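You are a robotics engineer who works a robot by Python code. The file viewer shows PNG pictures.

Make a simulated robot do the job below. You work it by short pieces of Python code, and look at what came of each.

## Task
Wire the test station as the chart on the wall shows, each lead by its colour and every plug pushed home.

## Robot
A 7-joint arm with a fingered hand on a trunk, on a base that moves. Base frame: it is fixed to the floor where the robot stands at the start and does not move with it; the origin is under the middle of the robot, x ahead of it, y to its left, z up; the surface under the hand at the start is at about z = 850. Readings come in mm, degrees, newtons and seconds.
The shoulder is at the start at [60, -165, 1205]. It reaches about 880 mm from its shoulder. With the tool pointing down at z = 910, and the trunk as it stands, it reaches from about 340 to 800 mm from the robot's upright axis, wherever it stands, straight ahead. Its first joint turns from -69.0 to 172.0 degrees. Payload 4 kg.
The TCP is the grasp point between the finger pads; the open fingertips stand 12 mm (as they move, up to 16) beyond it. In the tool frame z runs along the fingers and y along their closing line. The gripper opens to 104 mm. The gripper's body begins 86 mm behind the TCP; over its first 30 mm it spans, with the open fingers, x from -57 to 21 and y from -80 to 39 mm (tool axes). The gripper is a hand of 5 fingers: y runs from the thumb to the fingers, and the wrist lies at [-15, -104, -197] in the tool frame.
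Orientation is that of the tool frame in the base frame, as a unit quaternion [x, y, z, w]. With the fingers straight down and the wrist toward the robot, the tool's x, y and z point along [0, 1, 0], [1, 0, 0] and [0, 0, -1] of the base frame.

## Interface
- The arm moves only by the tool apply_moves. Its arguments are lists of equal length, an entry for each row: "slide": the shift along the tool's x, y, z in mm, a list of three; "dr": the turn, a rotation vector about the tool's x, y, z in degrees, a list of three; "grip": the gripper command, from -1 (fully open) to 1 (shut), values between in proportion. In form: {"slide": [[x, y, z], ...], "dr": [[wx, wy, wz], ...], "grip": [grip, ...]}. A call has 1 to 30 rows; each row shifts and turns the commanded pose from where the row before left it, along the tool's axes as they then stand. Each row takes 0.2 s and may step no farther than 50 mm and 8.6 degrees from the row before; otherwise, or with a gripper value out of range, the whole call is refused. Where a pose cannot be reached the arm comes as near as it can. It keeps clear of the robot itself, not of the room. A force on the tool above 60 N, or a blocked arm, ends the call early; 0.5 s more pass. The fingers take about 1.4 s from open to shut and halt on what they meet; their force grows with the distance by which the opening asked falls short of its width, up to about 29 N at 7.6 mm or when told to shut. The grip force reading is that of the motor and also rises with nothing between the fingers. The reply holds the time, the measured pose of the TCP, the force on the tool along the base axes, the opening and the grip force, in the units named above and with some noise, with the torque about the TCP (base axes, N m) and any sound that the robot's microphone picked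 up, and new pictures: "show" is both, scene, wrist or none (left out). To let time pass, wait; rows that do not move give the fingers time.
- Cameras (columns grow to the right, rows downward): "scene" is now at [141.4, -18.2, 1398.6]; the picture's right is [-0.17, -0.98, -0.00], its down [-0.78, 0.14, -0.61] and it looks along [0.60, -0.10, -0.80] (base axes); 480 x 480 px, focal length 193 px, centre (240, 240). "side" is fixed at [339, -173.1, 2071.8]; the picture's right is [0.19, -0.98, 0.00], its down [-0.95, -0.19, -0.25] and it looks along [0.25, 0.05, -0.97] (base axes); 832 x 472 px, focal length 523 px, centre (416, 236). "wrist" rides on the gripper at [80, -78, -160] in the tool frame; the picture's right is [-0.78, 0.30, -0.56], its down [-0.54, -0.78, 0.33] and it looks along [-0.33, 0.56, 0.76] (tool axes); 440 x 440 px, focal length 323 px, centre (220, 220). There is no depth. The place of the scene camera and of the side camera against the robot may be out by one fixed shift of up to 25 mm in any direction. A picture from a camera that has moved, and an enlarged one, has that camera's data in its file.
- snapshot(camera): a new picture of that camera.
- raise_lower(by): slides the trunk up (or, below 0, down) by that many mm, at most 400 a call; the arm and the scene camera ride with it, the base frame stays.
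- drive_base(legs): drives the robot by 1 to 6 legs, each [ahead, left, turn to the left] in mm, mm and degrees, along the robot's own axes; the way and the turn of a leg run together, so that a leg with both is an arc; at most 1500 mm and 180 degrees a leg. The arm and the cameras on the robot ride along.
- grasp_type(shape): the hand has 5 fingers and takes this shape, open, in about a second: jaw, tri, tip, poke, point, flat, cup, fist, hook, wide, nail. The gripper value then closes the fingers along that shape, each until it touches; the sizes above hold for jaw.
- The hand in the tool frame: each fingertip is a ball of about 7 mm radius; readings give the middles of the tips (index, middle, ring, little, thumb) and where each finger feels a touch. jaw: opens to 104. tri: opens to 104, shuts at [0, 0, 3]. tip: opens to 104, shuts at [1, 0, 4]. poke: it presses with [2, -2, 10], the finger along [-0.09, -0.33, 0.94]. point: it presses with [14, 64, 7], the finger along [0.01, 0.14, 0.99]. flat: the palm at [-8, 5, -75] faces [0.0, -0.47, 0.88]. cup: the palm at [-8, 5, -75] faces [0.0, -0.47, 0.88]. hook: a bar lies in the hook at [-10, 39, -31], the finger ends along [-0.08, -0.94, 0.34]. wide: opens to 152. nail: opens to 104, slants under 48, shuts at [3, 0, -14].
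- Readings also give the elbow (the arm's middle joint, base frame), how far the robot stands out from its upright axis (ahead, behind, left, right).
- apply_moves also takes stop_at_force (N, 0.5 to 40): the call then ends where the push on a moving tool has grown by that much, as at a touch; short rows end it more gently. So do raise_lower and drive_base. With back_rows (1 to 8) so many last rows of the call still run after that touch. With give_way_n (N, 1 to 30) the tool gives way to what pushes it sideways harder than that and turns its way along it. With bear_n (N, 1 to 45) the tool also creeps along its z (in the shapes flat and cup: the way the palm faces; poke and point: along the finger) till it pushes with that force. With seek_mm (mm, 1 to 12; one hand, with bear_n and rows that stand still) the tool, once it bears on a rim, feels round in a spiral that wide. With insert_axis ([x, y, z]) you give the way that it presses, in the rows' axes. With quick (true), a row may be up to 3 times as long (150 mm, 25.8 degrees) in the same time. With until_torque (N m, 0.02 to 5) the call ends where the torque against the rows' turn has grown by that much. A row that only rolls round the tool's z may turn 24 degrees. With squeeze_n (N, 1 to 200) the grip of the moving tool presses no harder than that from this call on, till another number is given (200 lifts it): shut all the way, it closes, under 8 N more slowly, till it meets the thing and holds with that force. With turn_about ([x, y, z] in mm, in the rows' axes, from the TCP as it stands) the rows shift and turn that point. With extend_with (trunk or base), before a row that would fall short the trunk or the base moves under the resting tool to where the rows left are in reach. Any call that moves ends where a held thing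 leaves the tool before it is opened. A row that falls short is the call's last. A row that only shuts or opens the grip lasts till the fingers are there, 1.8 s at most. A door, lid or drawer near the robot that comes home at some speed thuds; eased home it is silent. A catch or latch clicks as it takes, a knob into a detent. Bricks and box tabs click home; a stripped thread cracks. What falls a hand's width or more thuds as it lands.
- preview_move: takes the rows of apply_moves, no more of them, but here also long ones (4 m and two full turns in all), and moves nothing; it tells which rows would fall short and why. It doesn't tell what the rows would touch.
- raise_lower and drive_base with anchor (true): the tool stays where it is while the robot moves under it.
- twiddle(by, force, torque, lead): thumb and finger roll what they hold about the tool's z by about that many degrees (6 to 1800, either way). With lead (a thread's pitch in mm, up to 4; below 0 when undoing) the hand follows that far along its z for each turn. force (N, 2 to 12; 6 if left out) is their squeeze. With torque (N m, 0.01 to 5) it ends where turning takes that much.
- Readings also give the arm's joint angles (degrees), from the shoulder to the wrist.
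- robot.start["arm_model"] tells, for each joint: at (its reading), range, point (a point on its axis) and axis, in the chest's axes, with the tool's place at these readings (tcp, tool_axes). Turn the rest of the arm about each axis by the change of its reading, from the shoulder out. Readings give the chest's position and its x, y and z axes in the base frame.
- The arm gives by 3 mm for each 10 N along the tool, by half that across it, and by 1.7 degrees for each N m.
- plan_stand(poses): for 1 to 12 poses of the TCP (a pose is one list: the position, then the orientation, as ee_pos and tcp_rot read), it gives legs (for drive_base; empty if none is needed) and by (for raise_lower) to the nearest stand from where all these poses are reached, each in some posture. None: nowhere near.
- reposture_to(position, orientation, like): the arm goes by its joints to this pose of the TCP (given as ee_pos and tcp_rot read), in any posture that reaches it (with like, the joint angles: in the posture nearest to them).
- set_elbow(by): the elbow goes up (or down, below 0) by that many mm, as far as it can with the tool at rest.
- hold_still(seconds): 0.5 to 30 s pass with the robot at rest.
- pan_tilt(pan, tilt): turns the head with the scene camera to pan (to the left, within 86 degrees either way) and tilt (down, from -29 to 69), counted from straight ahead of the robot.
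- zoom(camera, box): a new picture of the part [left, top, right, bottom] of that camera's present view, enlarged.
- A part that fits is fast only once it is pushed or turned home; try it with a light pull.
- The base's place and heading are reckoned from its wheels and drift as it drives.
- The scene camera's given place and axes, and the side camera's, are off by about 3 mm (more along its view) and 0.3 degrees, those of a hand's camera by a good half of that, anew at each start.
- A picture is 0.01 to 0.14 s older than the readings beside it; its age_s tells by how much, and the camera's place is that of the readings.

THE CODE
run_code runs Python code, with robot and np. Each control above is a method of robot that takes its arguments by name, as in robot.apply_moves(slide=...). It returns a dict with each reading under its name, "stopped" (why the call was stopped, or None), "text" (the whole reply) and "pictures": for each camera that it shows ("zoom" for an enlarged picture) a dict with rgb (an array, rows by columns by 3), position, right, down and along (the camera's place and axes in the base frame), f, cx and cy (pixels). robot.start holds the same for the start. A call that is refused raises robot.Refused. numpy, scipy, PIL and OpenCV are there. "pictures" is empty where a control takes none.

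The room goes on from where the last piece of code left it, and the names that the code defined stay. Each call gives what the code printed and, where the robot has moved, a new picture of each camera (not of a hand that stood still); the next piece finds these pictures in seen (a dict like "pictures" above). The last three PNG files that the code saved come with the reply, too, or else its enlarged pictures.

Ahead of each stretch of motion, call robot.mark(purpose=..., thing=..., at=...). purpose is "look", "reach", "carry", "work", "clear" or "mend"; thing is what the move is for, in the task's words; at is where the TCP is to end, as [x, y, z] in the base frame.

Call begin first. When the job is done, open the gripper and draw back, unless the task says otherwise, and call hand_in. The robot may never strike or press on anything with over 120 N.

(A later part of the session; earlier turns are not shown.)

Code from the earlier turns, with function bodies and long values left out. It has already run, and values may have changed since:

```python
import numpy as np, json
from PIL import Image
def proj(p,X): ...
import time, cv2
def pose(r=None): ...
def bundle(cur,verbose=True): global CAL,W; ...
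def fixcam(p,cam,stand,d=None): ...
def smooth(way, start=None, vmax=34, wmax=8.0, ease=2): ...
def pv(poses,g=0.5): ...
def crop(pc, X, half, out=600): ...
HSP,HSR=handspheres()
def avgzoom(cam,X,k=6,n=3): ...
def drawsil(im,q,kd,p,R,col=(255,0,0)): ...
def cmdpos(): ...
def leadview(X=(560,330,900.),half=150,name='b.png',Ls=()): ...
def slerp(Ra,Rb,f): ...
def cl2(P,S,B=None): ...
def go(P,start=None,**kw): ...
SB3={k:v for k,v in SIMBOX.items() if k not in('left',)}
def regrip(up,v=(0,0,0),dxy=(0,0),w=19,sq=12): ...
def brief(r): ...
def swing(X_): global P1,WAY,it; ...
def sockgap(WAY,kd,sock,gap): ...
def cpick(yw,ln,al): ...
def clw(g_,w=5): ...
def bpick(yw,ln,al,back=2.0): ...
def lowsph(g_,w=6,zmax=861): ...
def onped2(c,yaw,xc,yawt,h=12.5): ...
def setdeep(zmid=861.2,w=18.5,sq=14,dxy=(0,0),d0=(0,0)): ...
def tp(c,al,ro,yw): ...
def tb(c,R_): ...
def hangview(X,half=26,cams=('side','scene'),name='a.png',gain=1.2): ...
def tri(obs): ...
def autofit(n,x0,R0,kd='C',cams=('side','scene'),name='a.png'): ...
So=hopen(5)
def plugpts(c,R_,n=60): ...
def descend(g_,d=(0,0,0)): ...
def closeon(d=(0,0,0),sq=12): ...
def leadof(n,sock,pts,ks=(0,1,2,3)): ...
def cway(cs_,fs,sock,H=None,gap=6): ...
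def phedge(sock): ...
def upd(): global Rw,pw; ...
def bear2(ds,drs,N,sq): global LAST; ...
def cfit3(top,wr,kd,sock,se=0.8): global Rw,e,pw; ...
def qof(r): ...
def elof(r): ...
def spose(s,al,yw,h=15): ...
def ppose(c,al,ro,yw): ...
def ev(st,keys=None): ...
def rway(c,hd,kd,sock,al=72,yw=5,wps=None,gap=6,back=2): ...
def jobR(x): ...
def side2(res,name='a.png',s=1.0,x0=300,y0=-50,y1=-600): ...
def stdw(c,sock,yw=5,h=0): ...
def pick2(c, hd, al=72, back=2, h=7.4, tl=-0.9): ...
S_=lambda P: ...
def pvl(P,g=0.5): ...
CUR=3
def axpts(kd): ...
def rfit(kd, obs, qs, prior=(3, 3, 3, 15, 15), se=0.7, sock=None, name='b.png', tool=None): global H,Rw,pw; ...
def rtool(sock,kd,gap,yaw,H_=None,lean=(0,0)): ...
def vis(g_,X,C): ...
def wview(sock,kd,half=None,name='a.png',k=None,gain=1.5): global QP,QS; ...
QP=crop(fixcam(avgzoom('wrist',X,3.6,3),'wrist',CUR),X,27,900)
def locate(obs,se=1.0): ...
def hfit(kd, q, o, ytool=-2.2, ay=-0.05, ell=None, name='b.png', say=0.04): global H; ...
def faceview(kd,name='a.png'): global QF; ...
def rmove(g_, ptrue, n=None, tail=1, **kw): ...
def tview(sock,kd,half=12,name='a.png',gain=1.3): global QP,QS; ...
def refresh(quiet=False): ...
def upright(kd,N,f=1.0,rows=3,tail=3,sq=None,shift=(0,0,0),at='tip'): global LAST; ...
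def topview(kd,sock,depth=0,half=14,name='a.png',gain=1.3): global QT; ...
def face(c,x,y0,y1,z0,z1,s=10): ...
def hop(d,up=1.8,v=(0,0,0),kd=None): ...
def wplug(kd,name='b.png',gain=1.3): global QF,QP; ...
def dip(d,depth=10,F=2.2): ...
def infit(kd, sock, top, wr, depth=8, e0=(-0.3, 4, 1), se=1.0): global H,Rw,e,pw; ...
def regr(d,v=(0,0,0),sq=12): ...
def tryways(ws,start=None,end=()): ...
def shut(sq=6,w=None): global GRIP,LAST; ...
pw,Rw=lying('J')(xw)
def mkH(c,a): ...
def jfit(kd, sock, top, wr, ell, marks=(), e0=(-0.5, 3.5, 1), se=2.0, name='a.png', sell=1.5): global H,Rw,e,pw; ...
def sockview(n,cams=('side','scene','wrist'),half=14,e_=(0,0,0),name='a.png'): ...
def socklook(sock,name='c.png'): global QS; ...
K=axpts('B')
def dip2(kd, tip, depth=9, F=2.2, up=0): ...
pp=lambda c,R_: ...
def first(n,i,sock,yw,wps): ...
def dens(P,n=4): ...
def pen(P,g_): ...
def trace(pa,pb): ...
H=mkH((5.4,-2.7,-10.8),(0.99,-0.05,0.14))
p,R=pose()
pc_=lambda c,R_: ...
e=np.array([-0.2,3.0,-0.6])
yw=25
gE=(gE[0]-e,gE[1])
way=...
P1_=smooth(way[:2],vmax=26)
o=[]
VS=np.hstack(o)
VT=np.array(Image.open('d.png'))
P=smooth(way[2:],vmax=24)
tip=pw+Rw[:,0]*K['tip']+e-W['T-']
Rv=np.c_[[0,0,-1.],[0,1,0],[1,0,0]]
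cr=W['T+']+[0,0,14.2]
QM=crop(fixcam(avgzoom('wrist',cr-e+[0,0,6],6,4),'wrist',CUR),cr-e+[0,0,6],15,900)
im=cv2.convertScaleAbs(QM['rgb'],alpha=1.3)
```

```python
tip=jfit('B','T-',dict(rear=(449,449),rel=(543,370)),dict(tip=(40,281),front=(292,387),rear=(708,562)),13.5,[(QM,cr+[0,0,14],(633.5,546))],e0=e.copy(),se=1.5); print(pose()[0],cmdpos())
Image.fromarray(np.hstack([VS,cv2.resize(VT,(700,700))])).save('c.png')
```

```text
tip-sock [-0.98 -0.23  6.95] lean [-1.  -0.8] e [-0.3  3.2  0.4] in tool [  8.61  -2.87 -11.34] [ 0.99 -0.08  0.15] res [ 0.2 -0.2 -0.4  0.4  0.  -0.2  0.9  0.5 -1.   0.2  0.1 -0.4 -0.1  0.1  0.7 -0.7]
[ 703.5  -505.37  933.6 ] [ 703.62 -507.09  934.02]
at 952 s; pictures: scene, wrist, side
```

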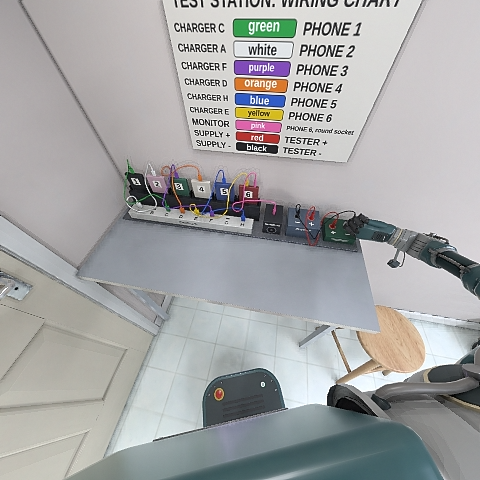

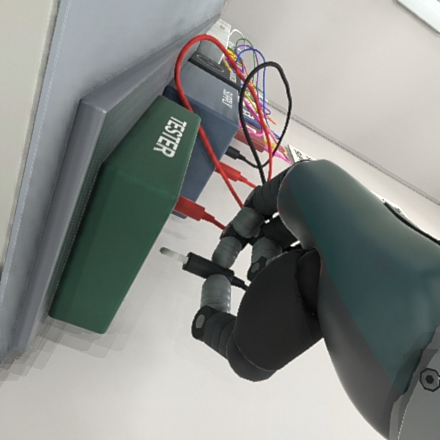

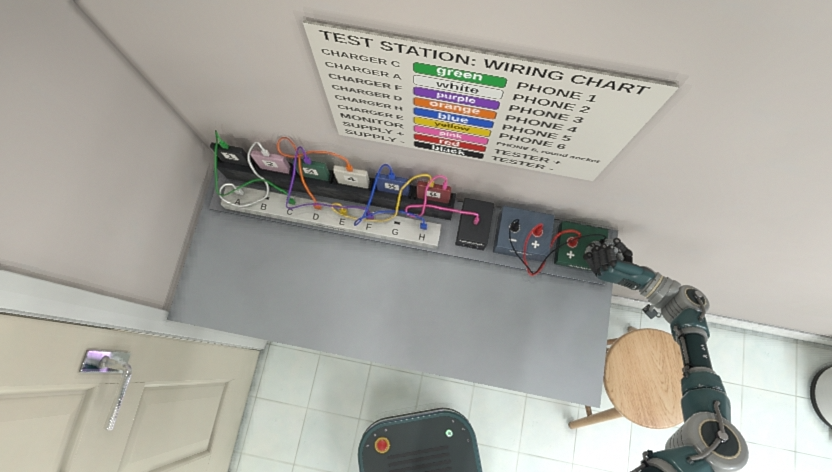

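```python
robot.mark(purpose='work',thing='black plug into TESTER -',at=[703,-506,906])
r=dip2('B',tip*np.array([0.6,1,1]),depth=11,up=0)
tip=pw+Rw[:,0]*K['tip']+e-W['T-']; print('tip-sock',tip,'lean',np.degrees(Rw[:2,0]))
wplug('B'); topview('B','T-',-tip[2]); Image.fromarray(VS).save('c.png')
```

```text
t 954.6 p [703.2, -507.2, 927.8] F [-0.1, 0.6, 1.2] T [-0.06, 0.02, -0.03] w 4.3 ff 10.2 q [25, 67, -53, 50, 9, 68, -25] el [302, -641, 1145]
   > touch: [[4.0, 3.5, -12.8], -, -, -, [2.6, -6.9, -13.2]]
   > joints allow a turn about the tool's z of: [200.0, -80.0]
   > stopped in row 9: the force on the tool changed by as much as was asked; the commanded pose now lies on the row's line, as far along as the tool got
   tips [4.6, 8.1, -15.1] [2.8, -11.7, -14.7]
   err [-0.24 -1.56 11.91] [-0.26  0.14  0.13]
tip-sock [-1.41 -0.9  -1.4 ] lean [-0.24 -0.23]
at 955 s; pictures: scene, wrist, side, b.png, a.png, c.png
```

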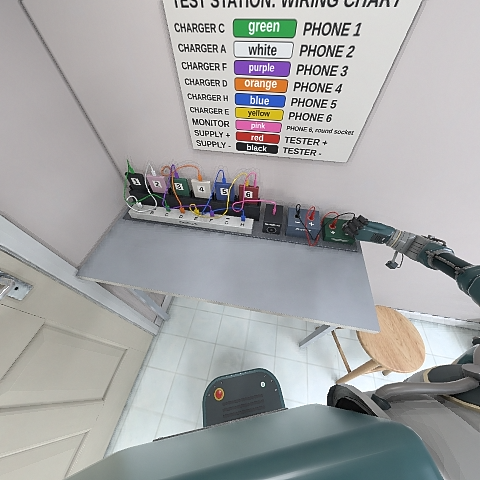

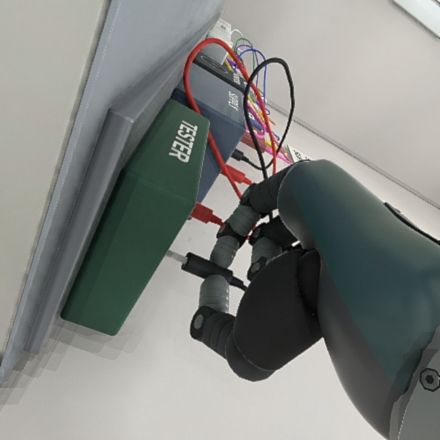

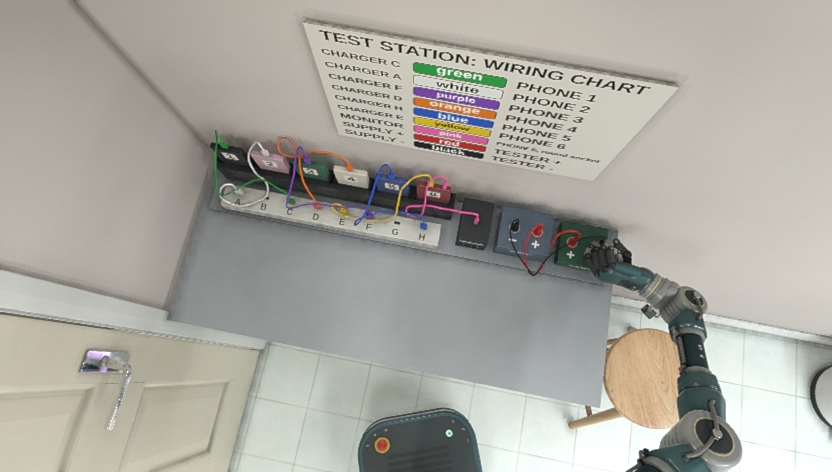

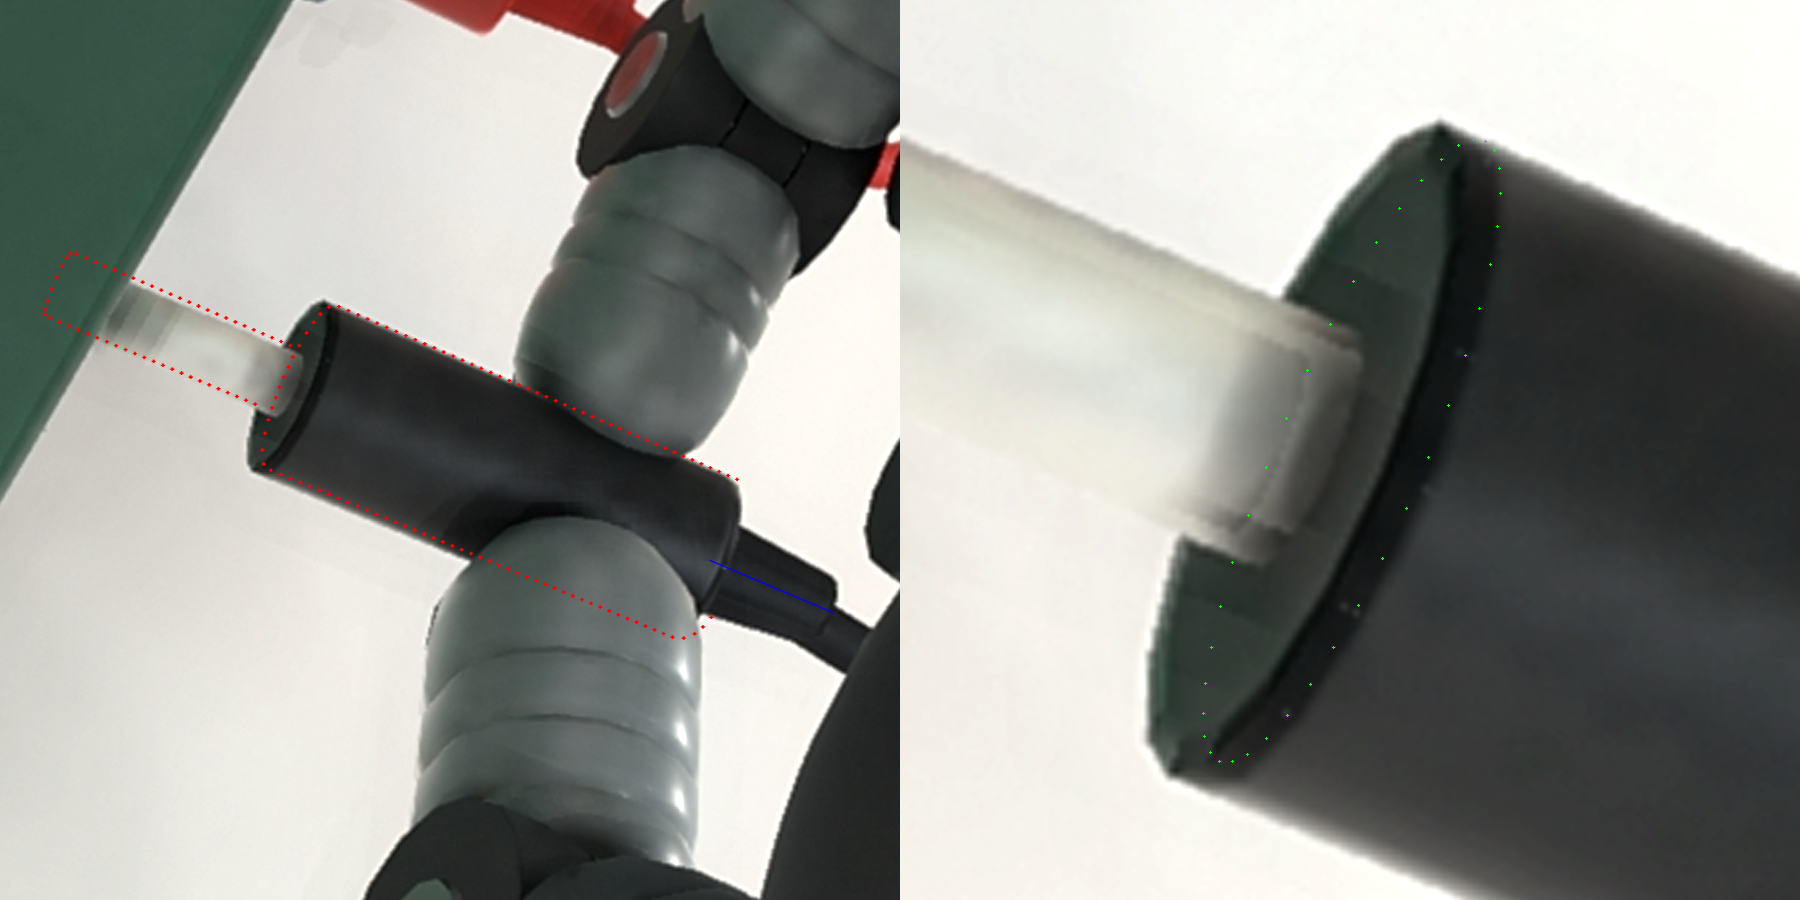

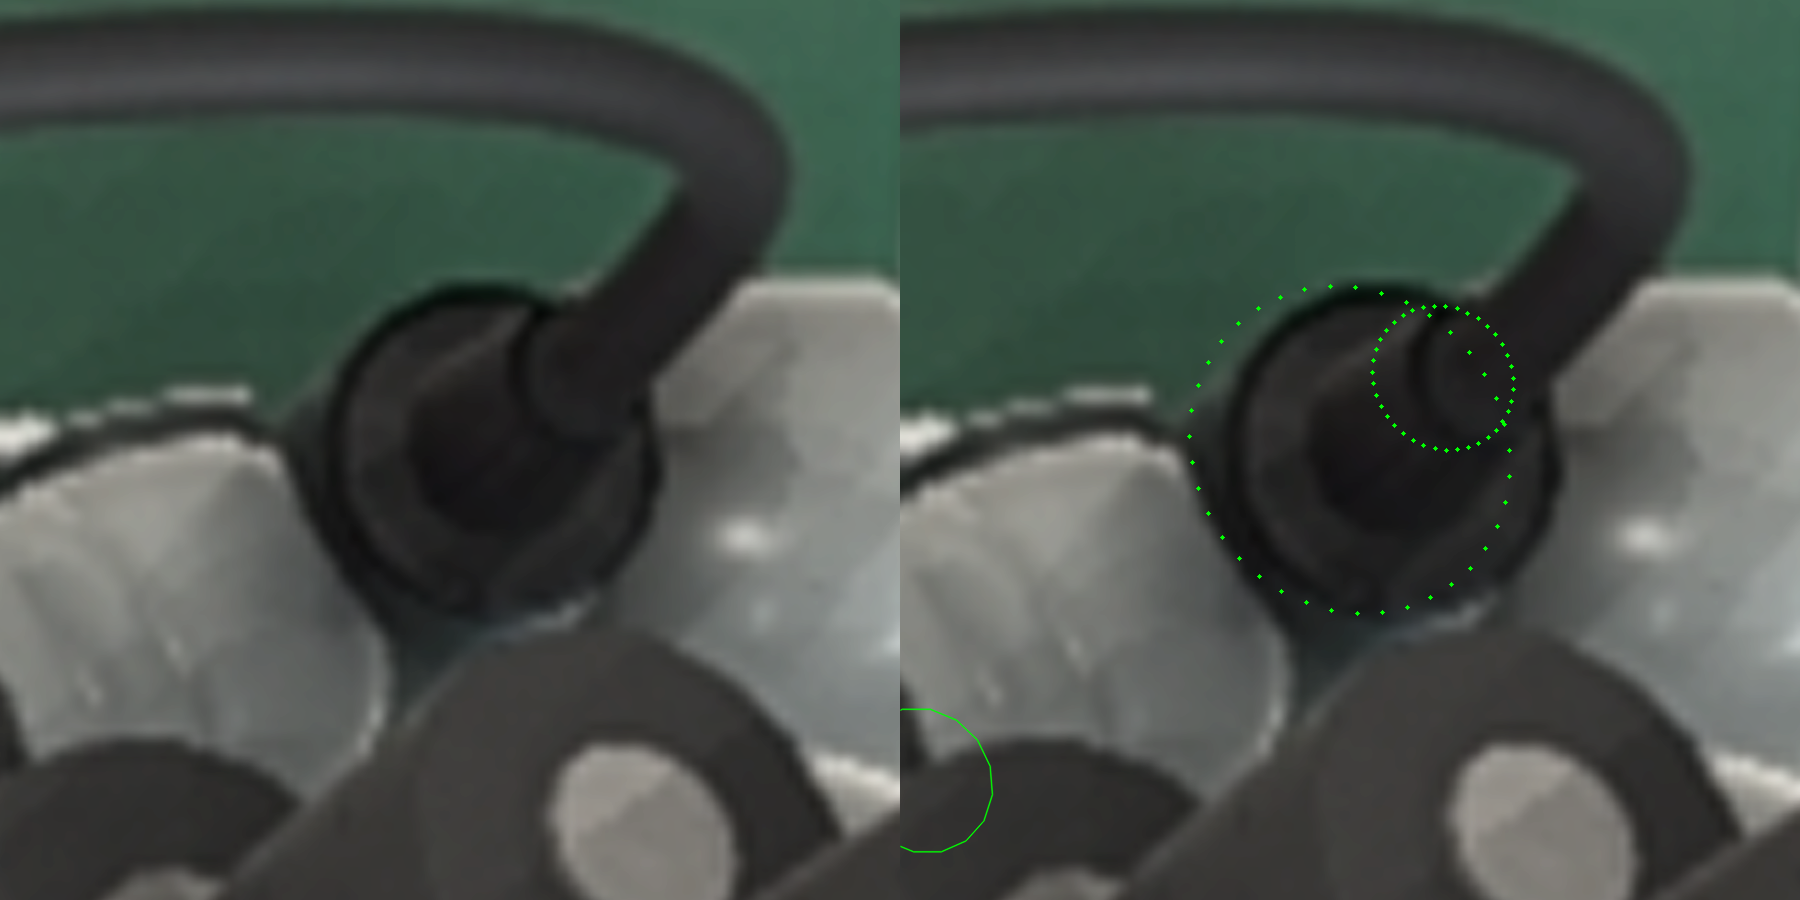

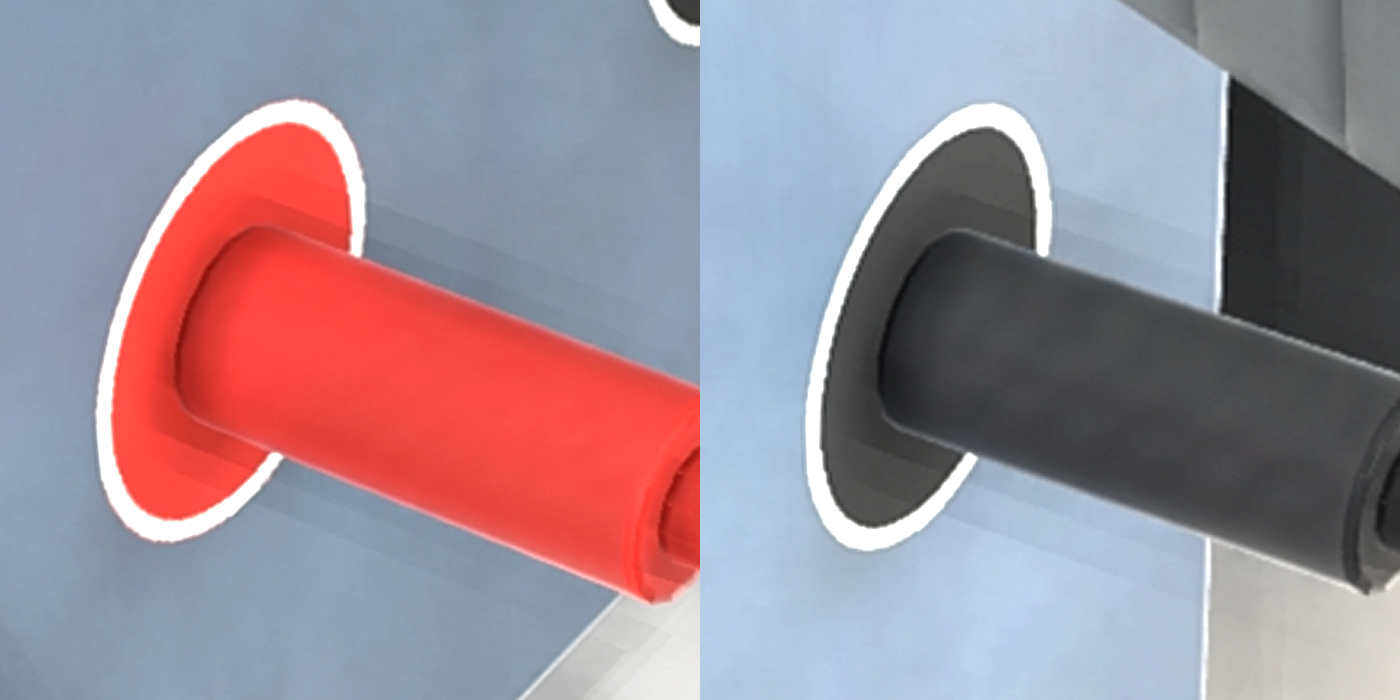

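```python
QM=crop(fixcam(avgzoom('wrist',cr-e+[0,0,10],6,4),'wrist',CUR),cr-e+[0,0,10],15,900); im=cv2.convertScaleAbs(QM['rgb'],alpha=1.3); drawsil(im,QM,'B',cr-e,Rv,col=(0,255,0)); Image.fromarray(im).save('a.png'); print(proj(QM,cr-e+[0,0,14]))
Image.fromarray(VT).save('b.png')
t=np.linspace(0,2*np.pi,40); im2=cv2.convertScaleAbs(QF['rgb'],alpha=2.2); Image.fromarray(im2).save('c.png')
```

```text
[555.55 500.18]
at 955 s; pictures: a.png, b.png, c.png
```

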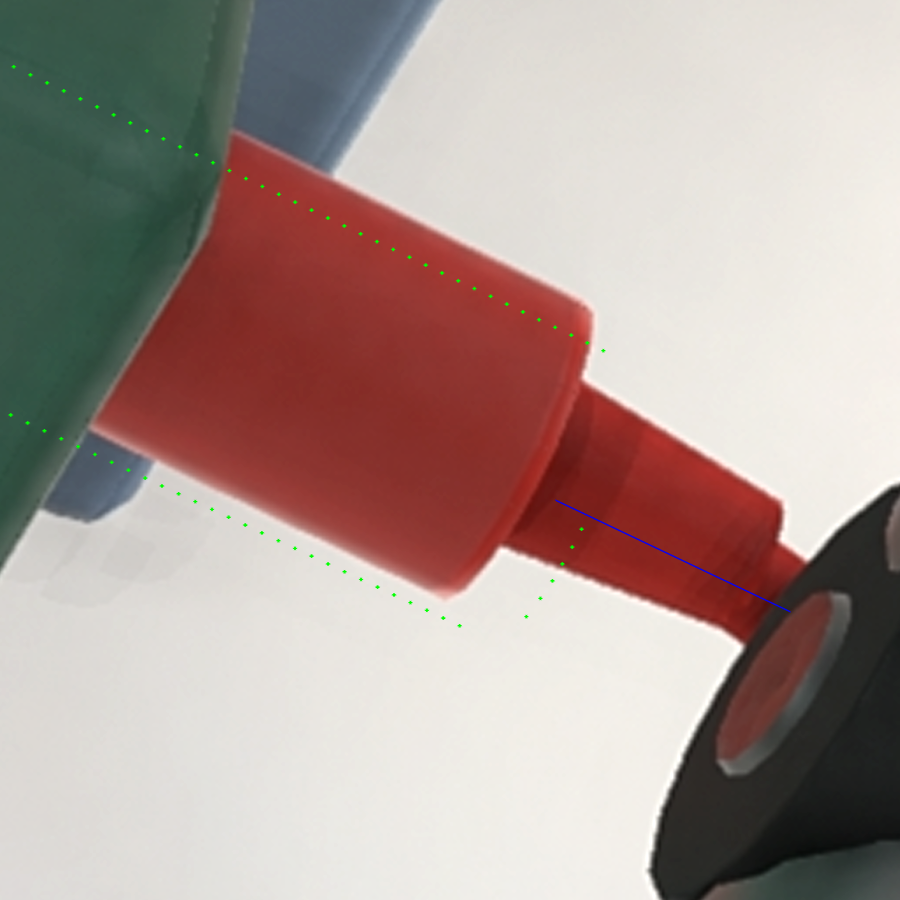

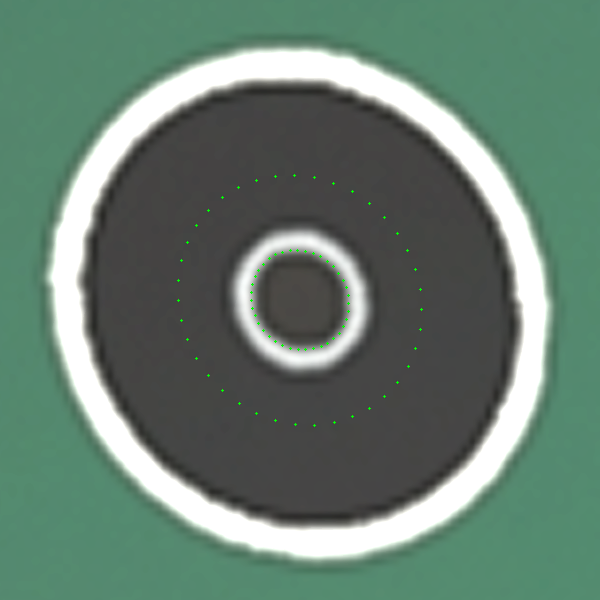

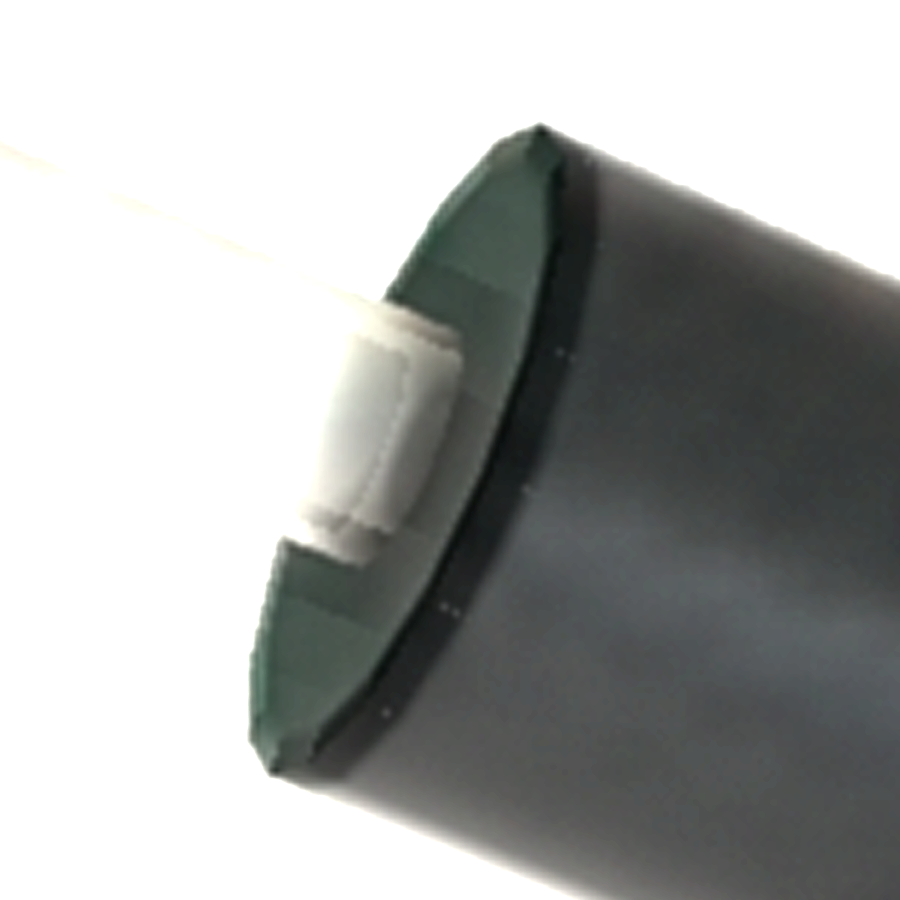

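```python
tip=jfit('B','T-',dict(rear=(493,450)),dict(front=(288,386),rear=(702,560),rel=(822,610)),14.7,[(QM,cr+[0,0,14],(521,451))],e0=e.copy(),se=1.5,sell=0.7)
print(np.degrees(np.arctan2(600-470,540-252)), np.degrees(np.arctan2(480-303,738-328)))
```

```text
tip-sock [-1.07 -2.3  -0.14] lean [-1.5 -1.9] e [0.9 3.4 2.4] in tool [  9.4   -3.42 -11.79] [ 0.99 -0.09  0.12] res [-0.1  0.1  1.1  0.4 -1.1 -0.4 -0.   0.2  0.1 -0.1  0.9  0.1  1.3 -0.4]
24.29388760258507 23.350210864112775
at 955 s; pictures: none, as the robot has not moved
```

```python
robot.mark(purpose='mend',thing='black plug into TESTER -',at=[703,-505,906])
p,R=pose(); v=np.degrees(np.cross(Rw[:,0],[0,0,-1.])); r=hop(-tip[:2]*0.95,up=2.2,v=v); refresh(True); upd()
tip=pw+Rw[:,0]*K['tip']+e-W['T-']; print('tip-sock',tip,'lean',np.degrees(Rw[:2,0]))
wplug('B'); topview('B','T-',-tip[2])
QM=crop(fixcam(avgzoom('wrist',cr-e+[0,0,10],6,4),'wrist',CUR),cr-e+[0,0,10],15,900); im=cv2.convertScaleAbs(QM['rgb'],alpha=1.3); drawsil(im,QM,'B',cr-e,Rv,col=(0,255,0)); Image.fromarray(im).save('c.png'); print(proj(QM,cr-e+[0,0,14]))
```

```text
t 955.7 p [703.9, -507.0, 930.7] F [0.0, 0.1, 0.3] T [-0.03, 0.02, -0.03] w 4.5 ff 10.0 q [25, 66, -52, 48, 10, 71, -26] el [306, -639, 1138]
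   > touch: [[3.8, 3.2, -13.1], -, -, -, [3.3, -7.4, -14.3]]
   > joints allow a turn about the tool's z of: [200.0, -80.0]
   tips [4.6, 8.1, -15.1] [3.8, -11.0, -15.9]
   err [ 1.18 -1.69  2.48] [ 0.17 -0.17  0.12]
tip-sock [1.17 0.13 3.83] lean [0.1 0.2]
[554.84 500.74]
at 956 s; pictures: scene, wrist, side, b.png, a.png, c.png
```

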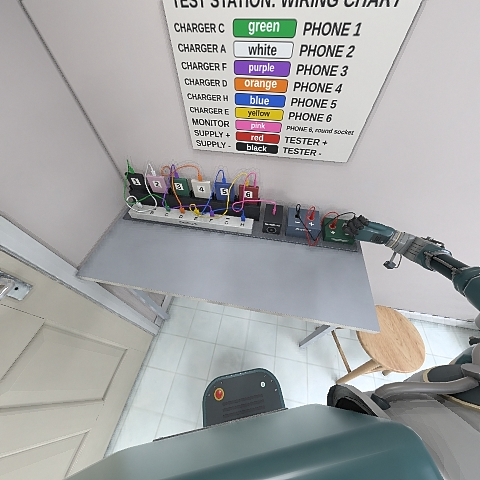

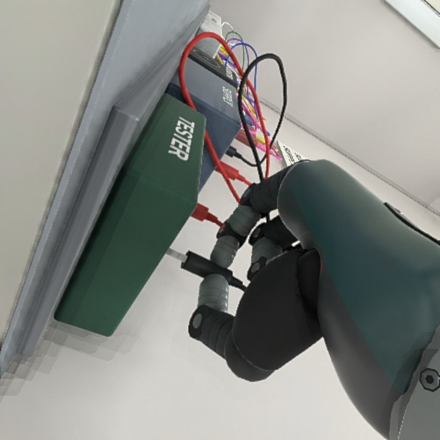

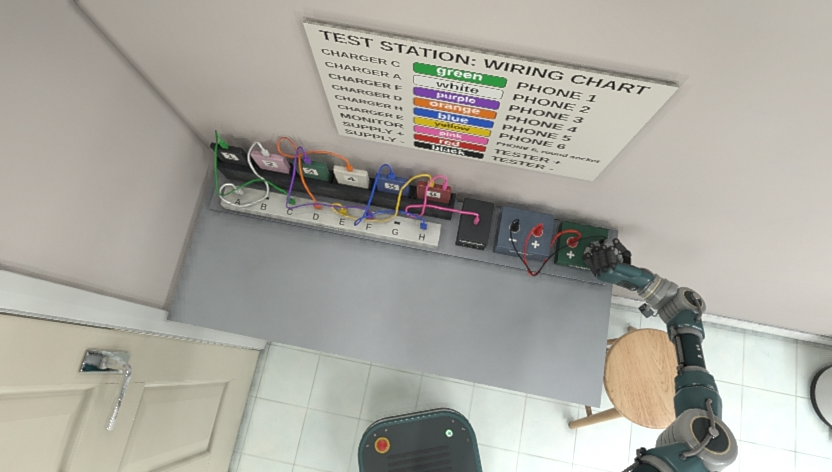

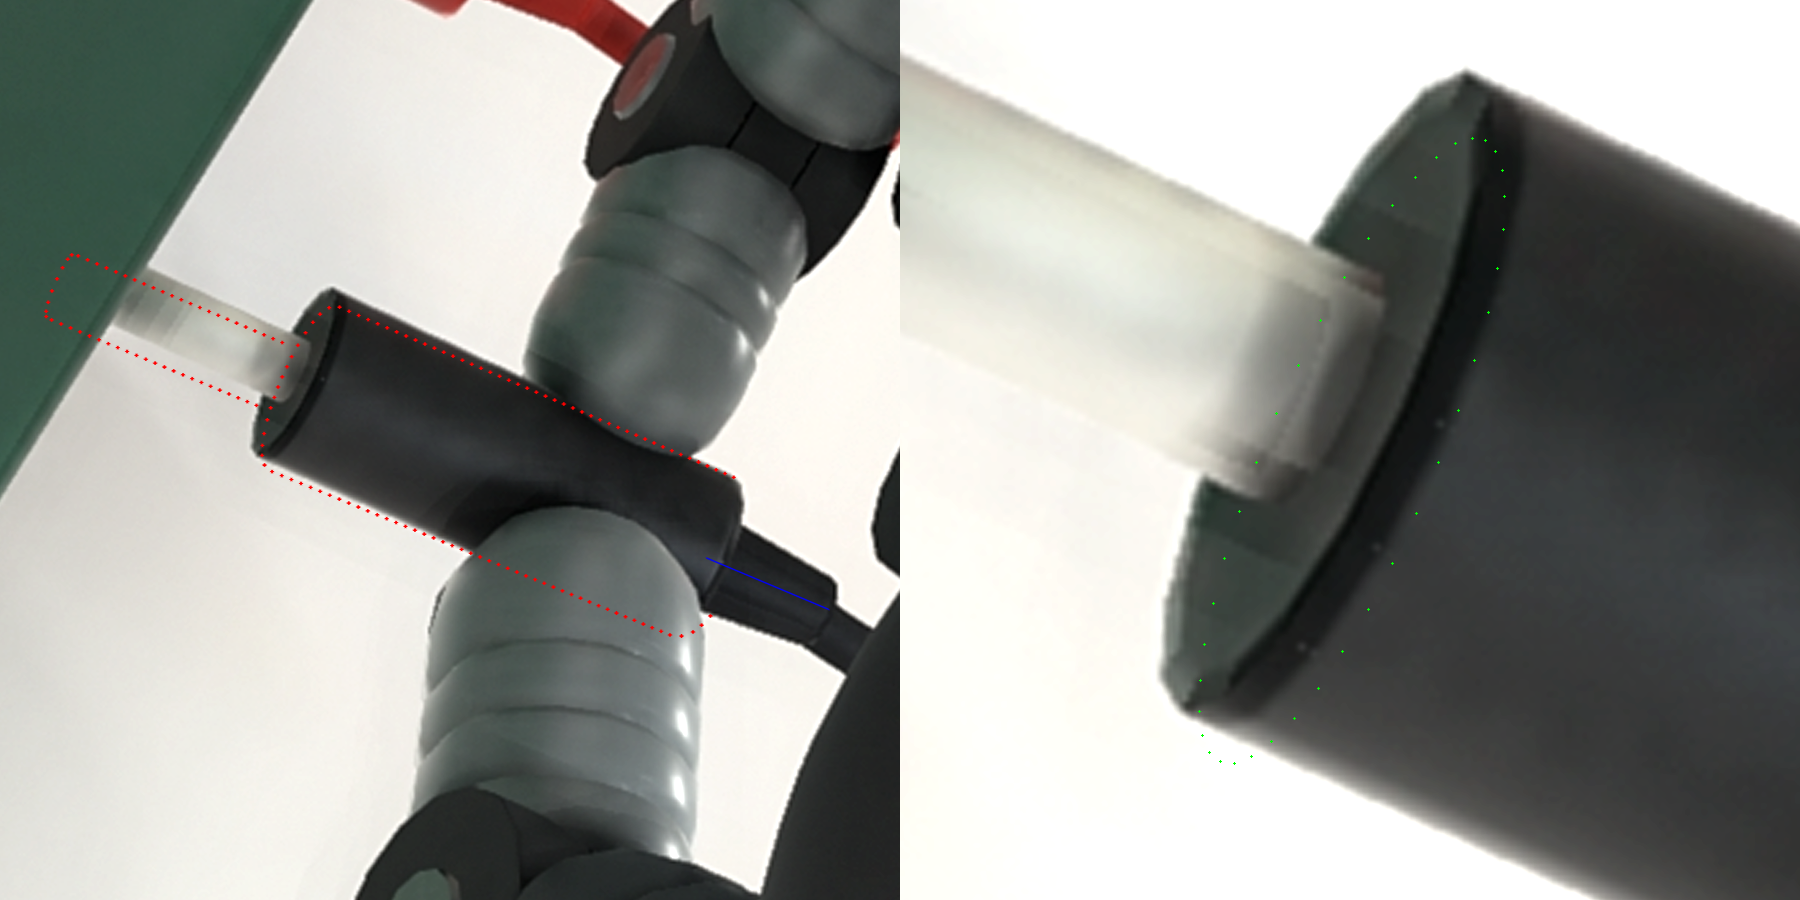

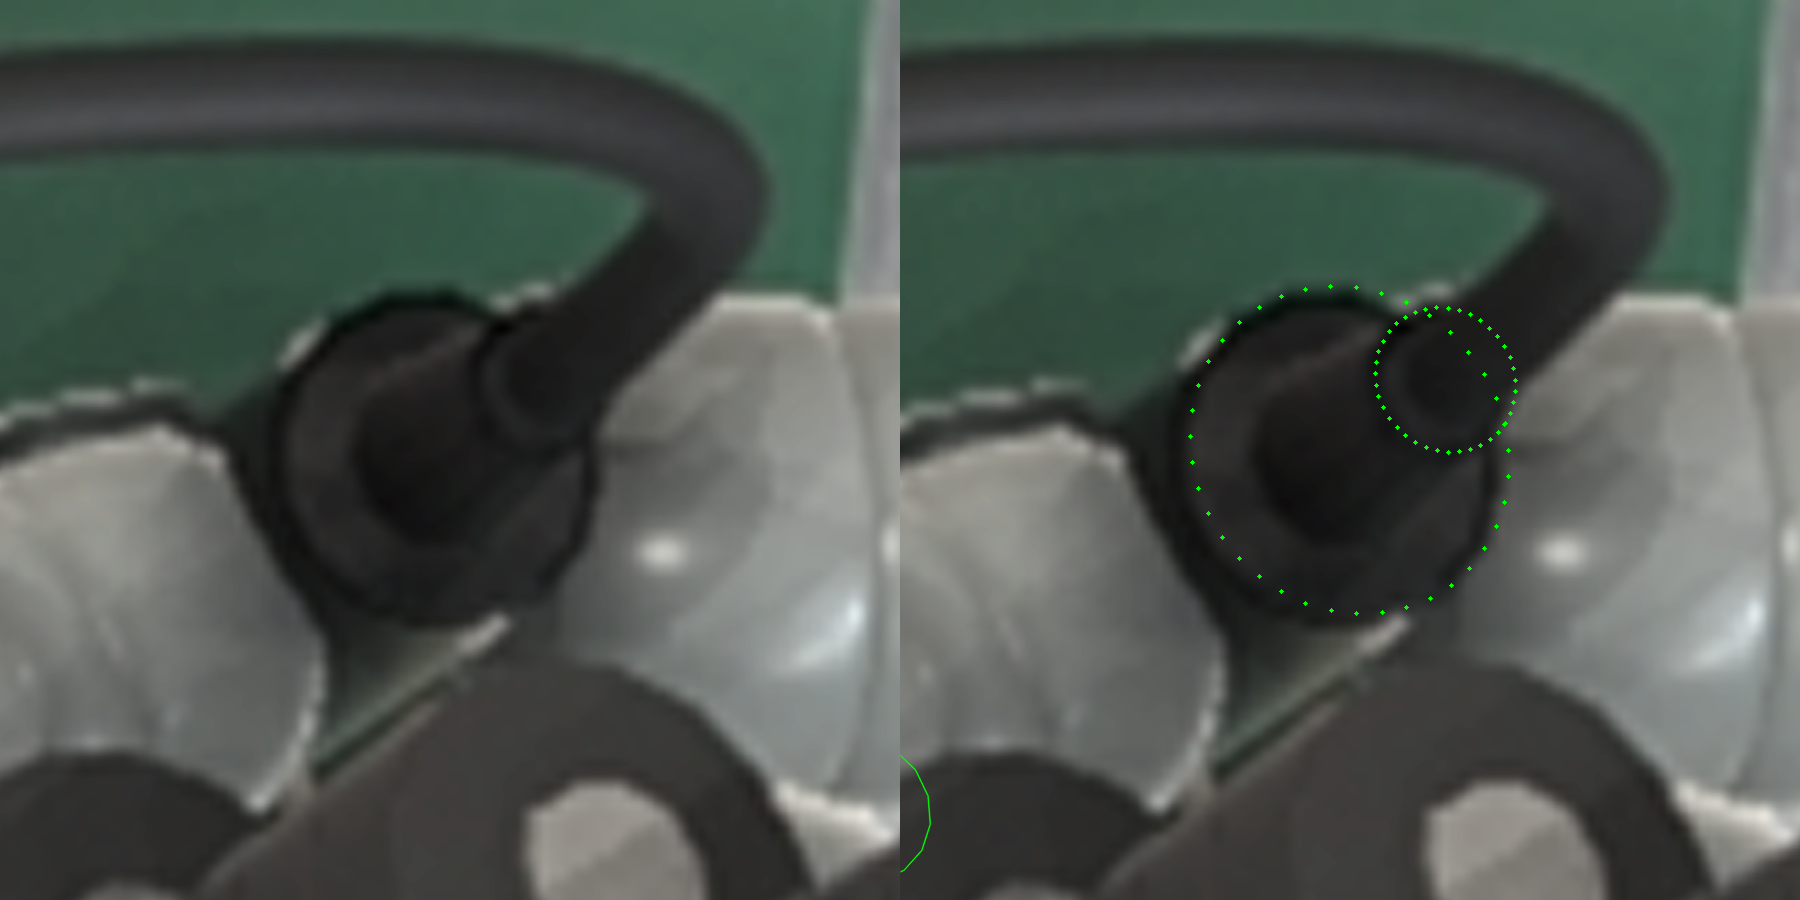

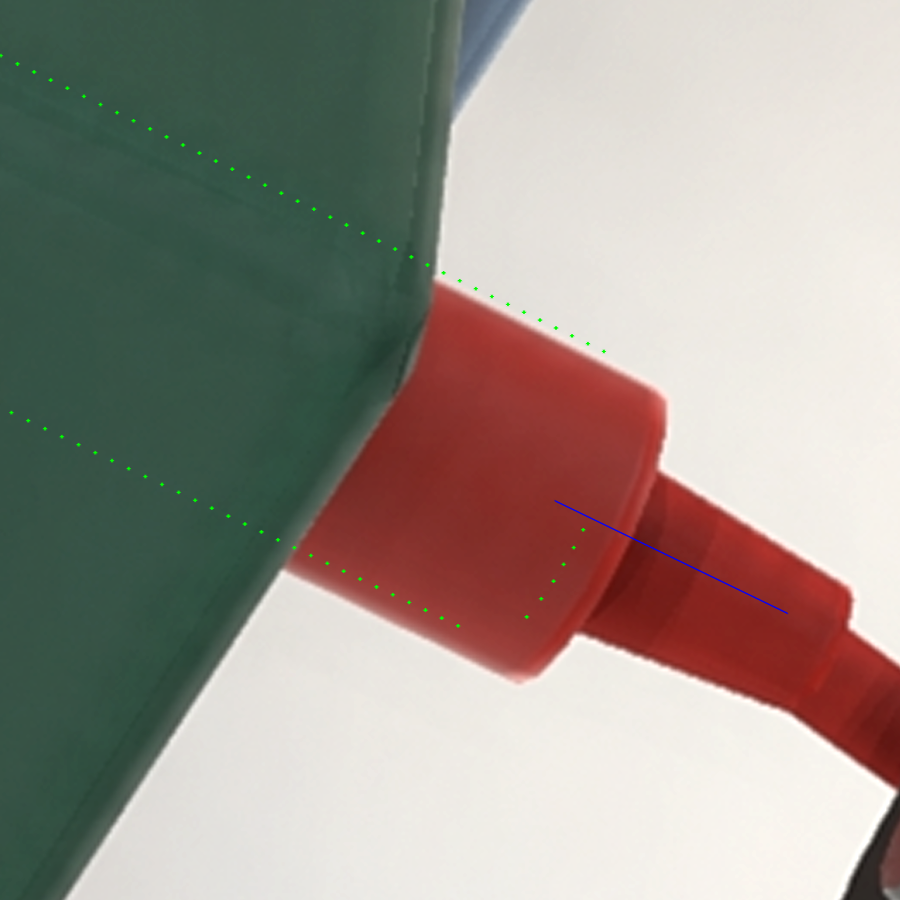

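```python
tip=jfit('B','T-',dict(rear=(432,458)),dict(front=(294,373),rear=(703,560),rel=(821,612)),14.2,[(QM,cr+[0,0,14],(593,540))],e0=(0,3,0.5),se=1.5,sell=0.7); print(pose()[0],cmdpos())
```

```text
tip-sock [-0.4   0.75  1.4 ] lean [-0.9  1.4] e [0.4 3.6 0.6] in tool [ 10.1   -3.48 -12.22] [ 0.99 -0.07  0.11] res [-0.1  0.2  0.9  0.5 -1.3 -0.7  0.1  0.5  0.  -0.3  0.2  0.4  0.1 -0.3]
[ 703.77 -505.35  930.04] [ 703.96 -506.25  930.74]
at 956 s; pictures: scene, wrist, side
```

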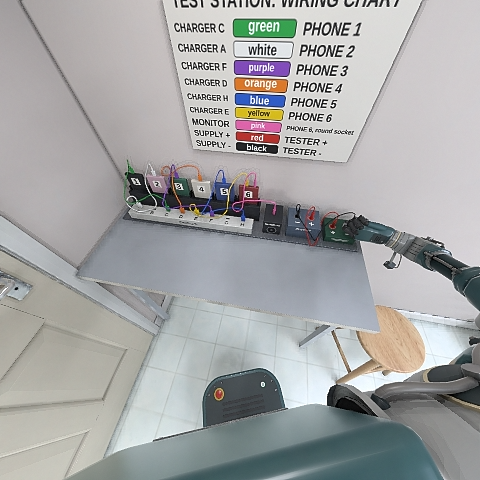

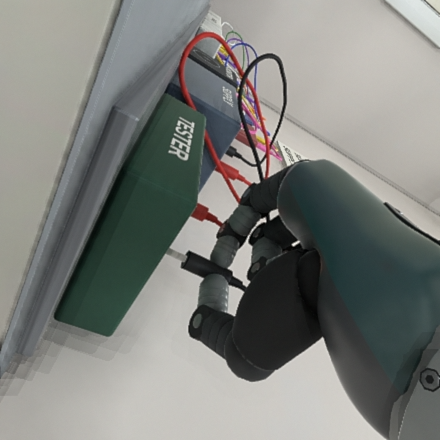

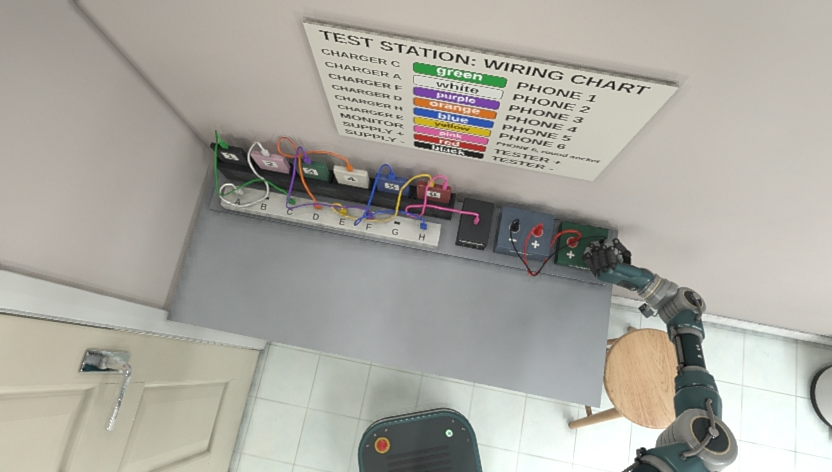

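```python
robot.mark(purpose='work',thing='black plug into TESTER -',at=[703,-506,906])
r=dip((0.35,-0.1),depth=12,F=2.2)
tip=pw+Rw[:,0]*K['tip']+e-W['T-']; print('tip-sock',tip,'lean',np.degrees(Rw[:2,0]))
wplug('B'); topview('B','T-',-tip[2])
```

```text
t 958.0 p [705.1, -505.9, 923.8] F [0.9, 0.1, -0.8] T [-0.02, 0.04, 0.01] w 4.5 ff 9.6 q [25, 65, -52, 46, 9, 71, -26] el [306, -633, 1133]
   > touch: [[4.0, 2.2, -12.2], -, -, -, [4.2, -6.7, -14.0]]
   > joints allow a turn about the tool's z of: [200.0, -80.0]
   > stopped in row 8: the force on the tool changed by as much as was asked; the commanded pose now lies on the row's line, as far along as the tool got
   tips [4.6, 8.1, -15.1] [3.8, -11.0, -15.9]
   err [ 0.98 -0.45  5.26] [-0.05  0.01  0.07]
went 7.040968259398369
tip-sock [ 0.82  1.6  -5.63] lean [-0.92  1.33]
at 958 s; pictures: scene, wrist, side, b.png, a.png
```

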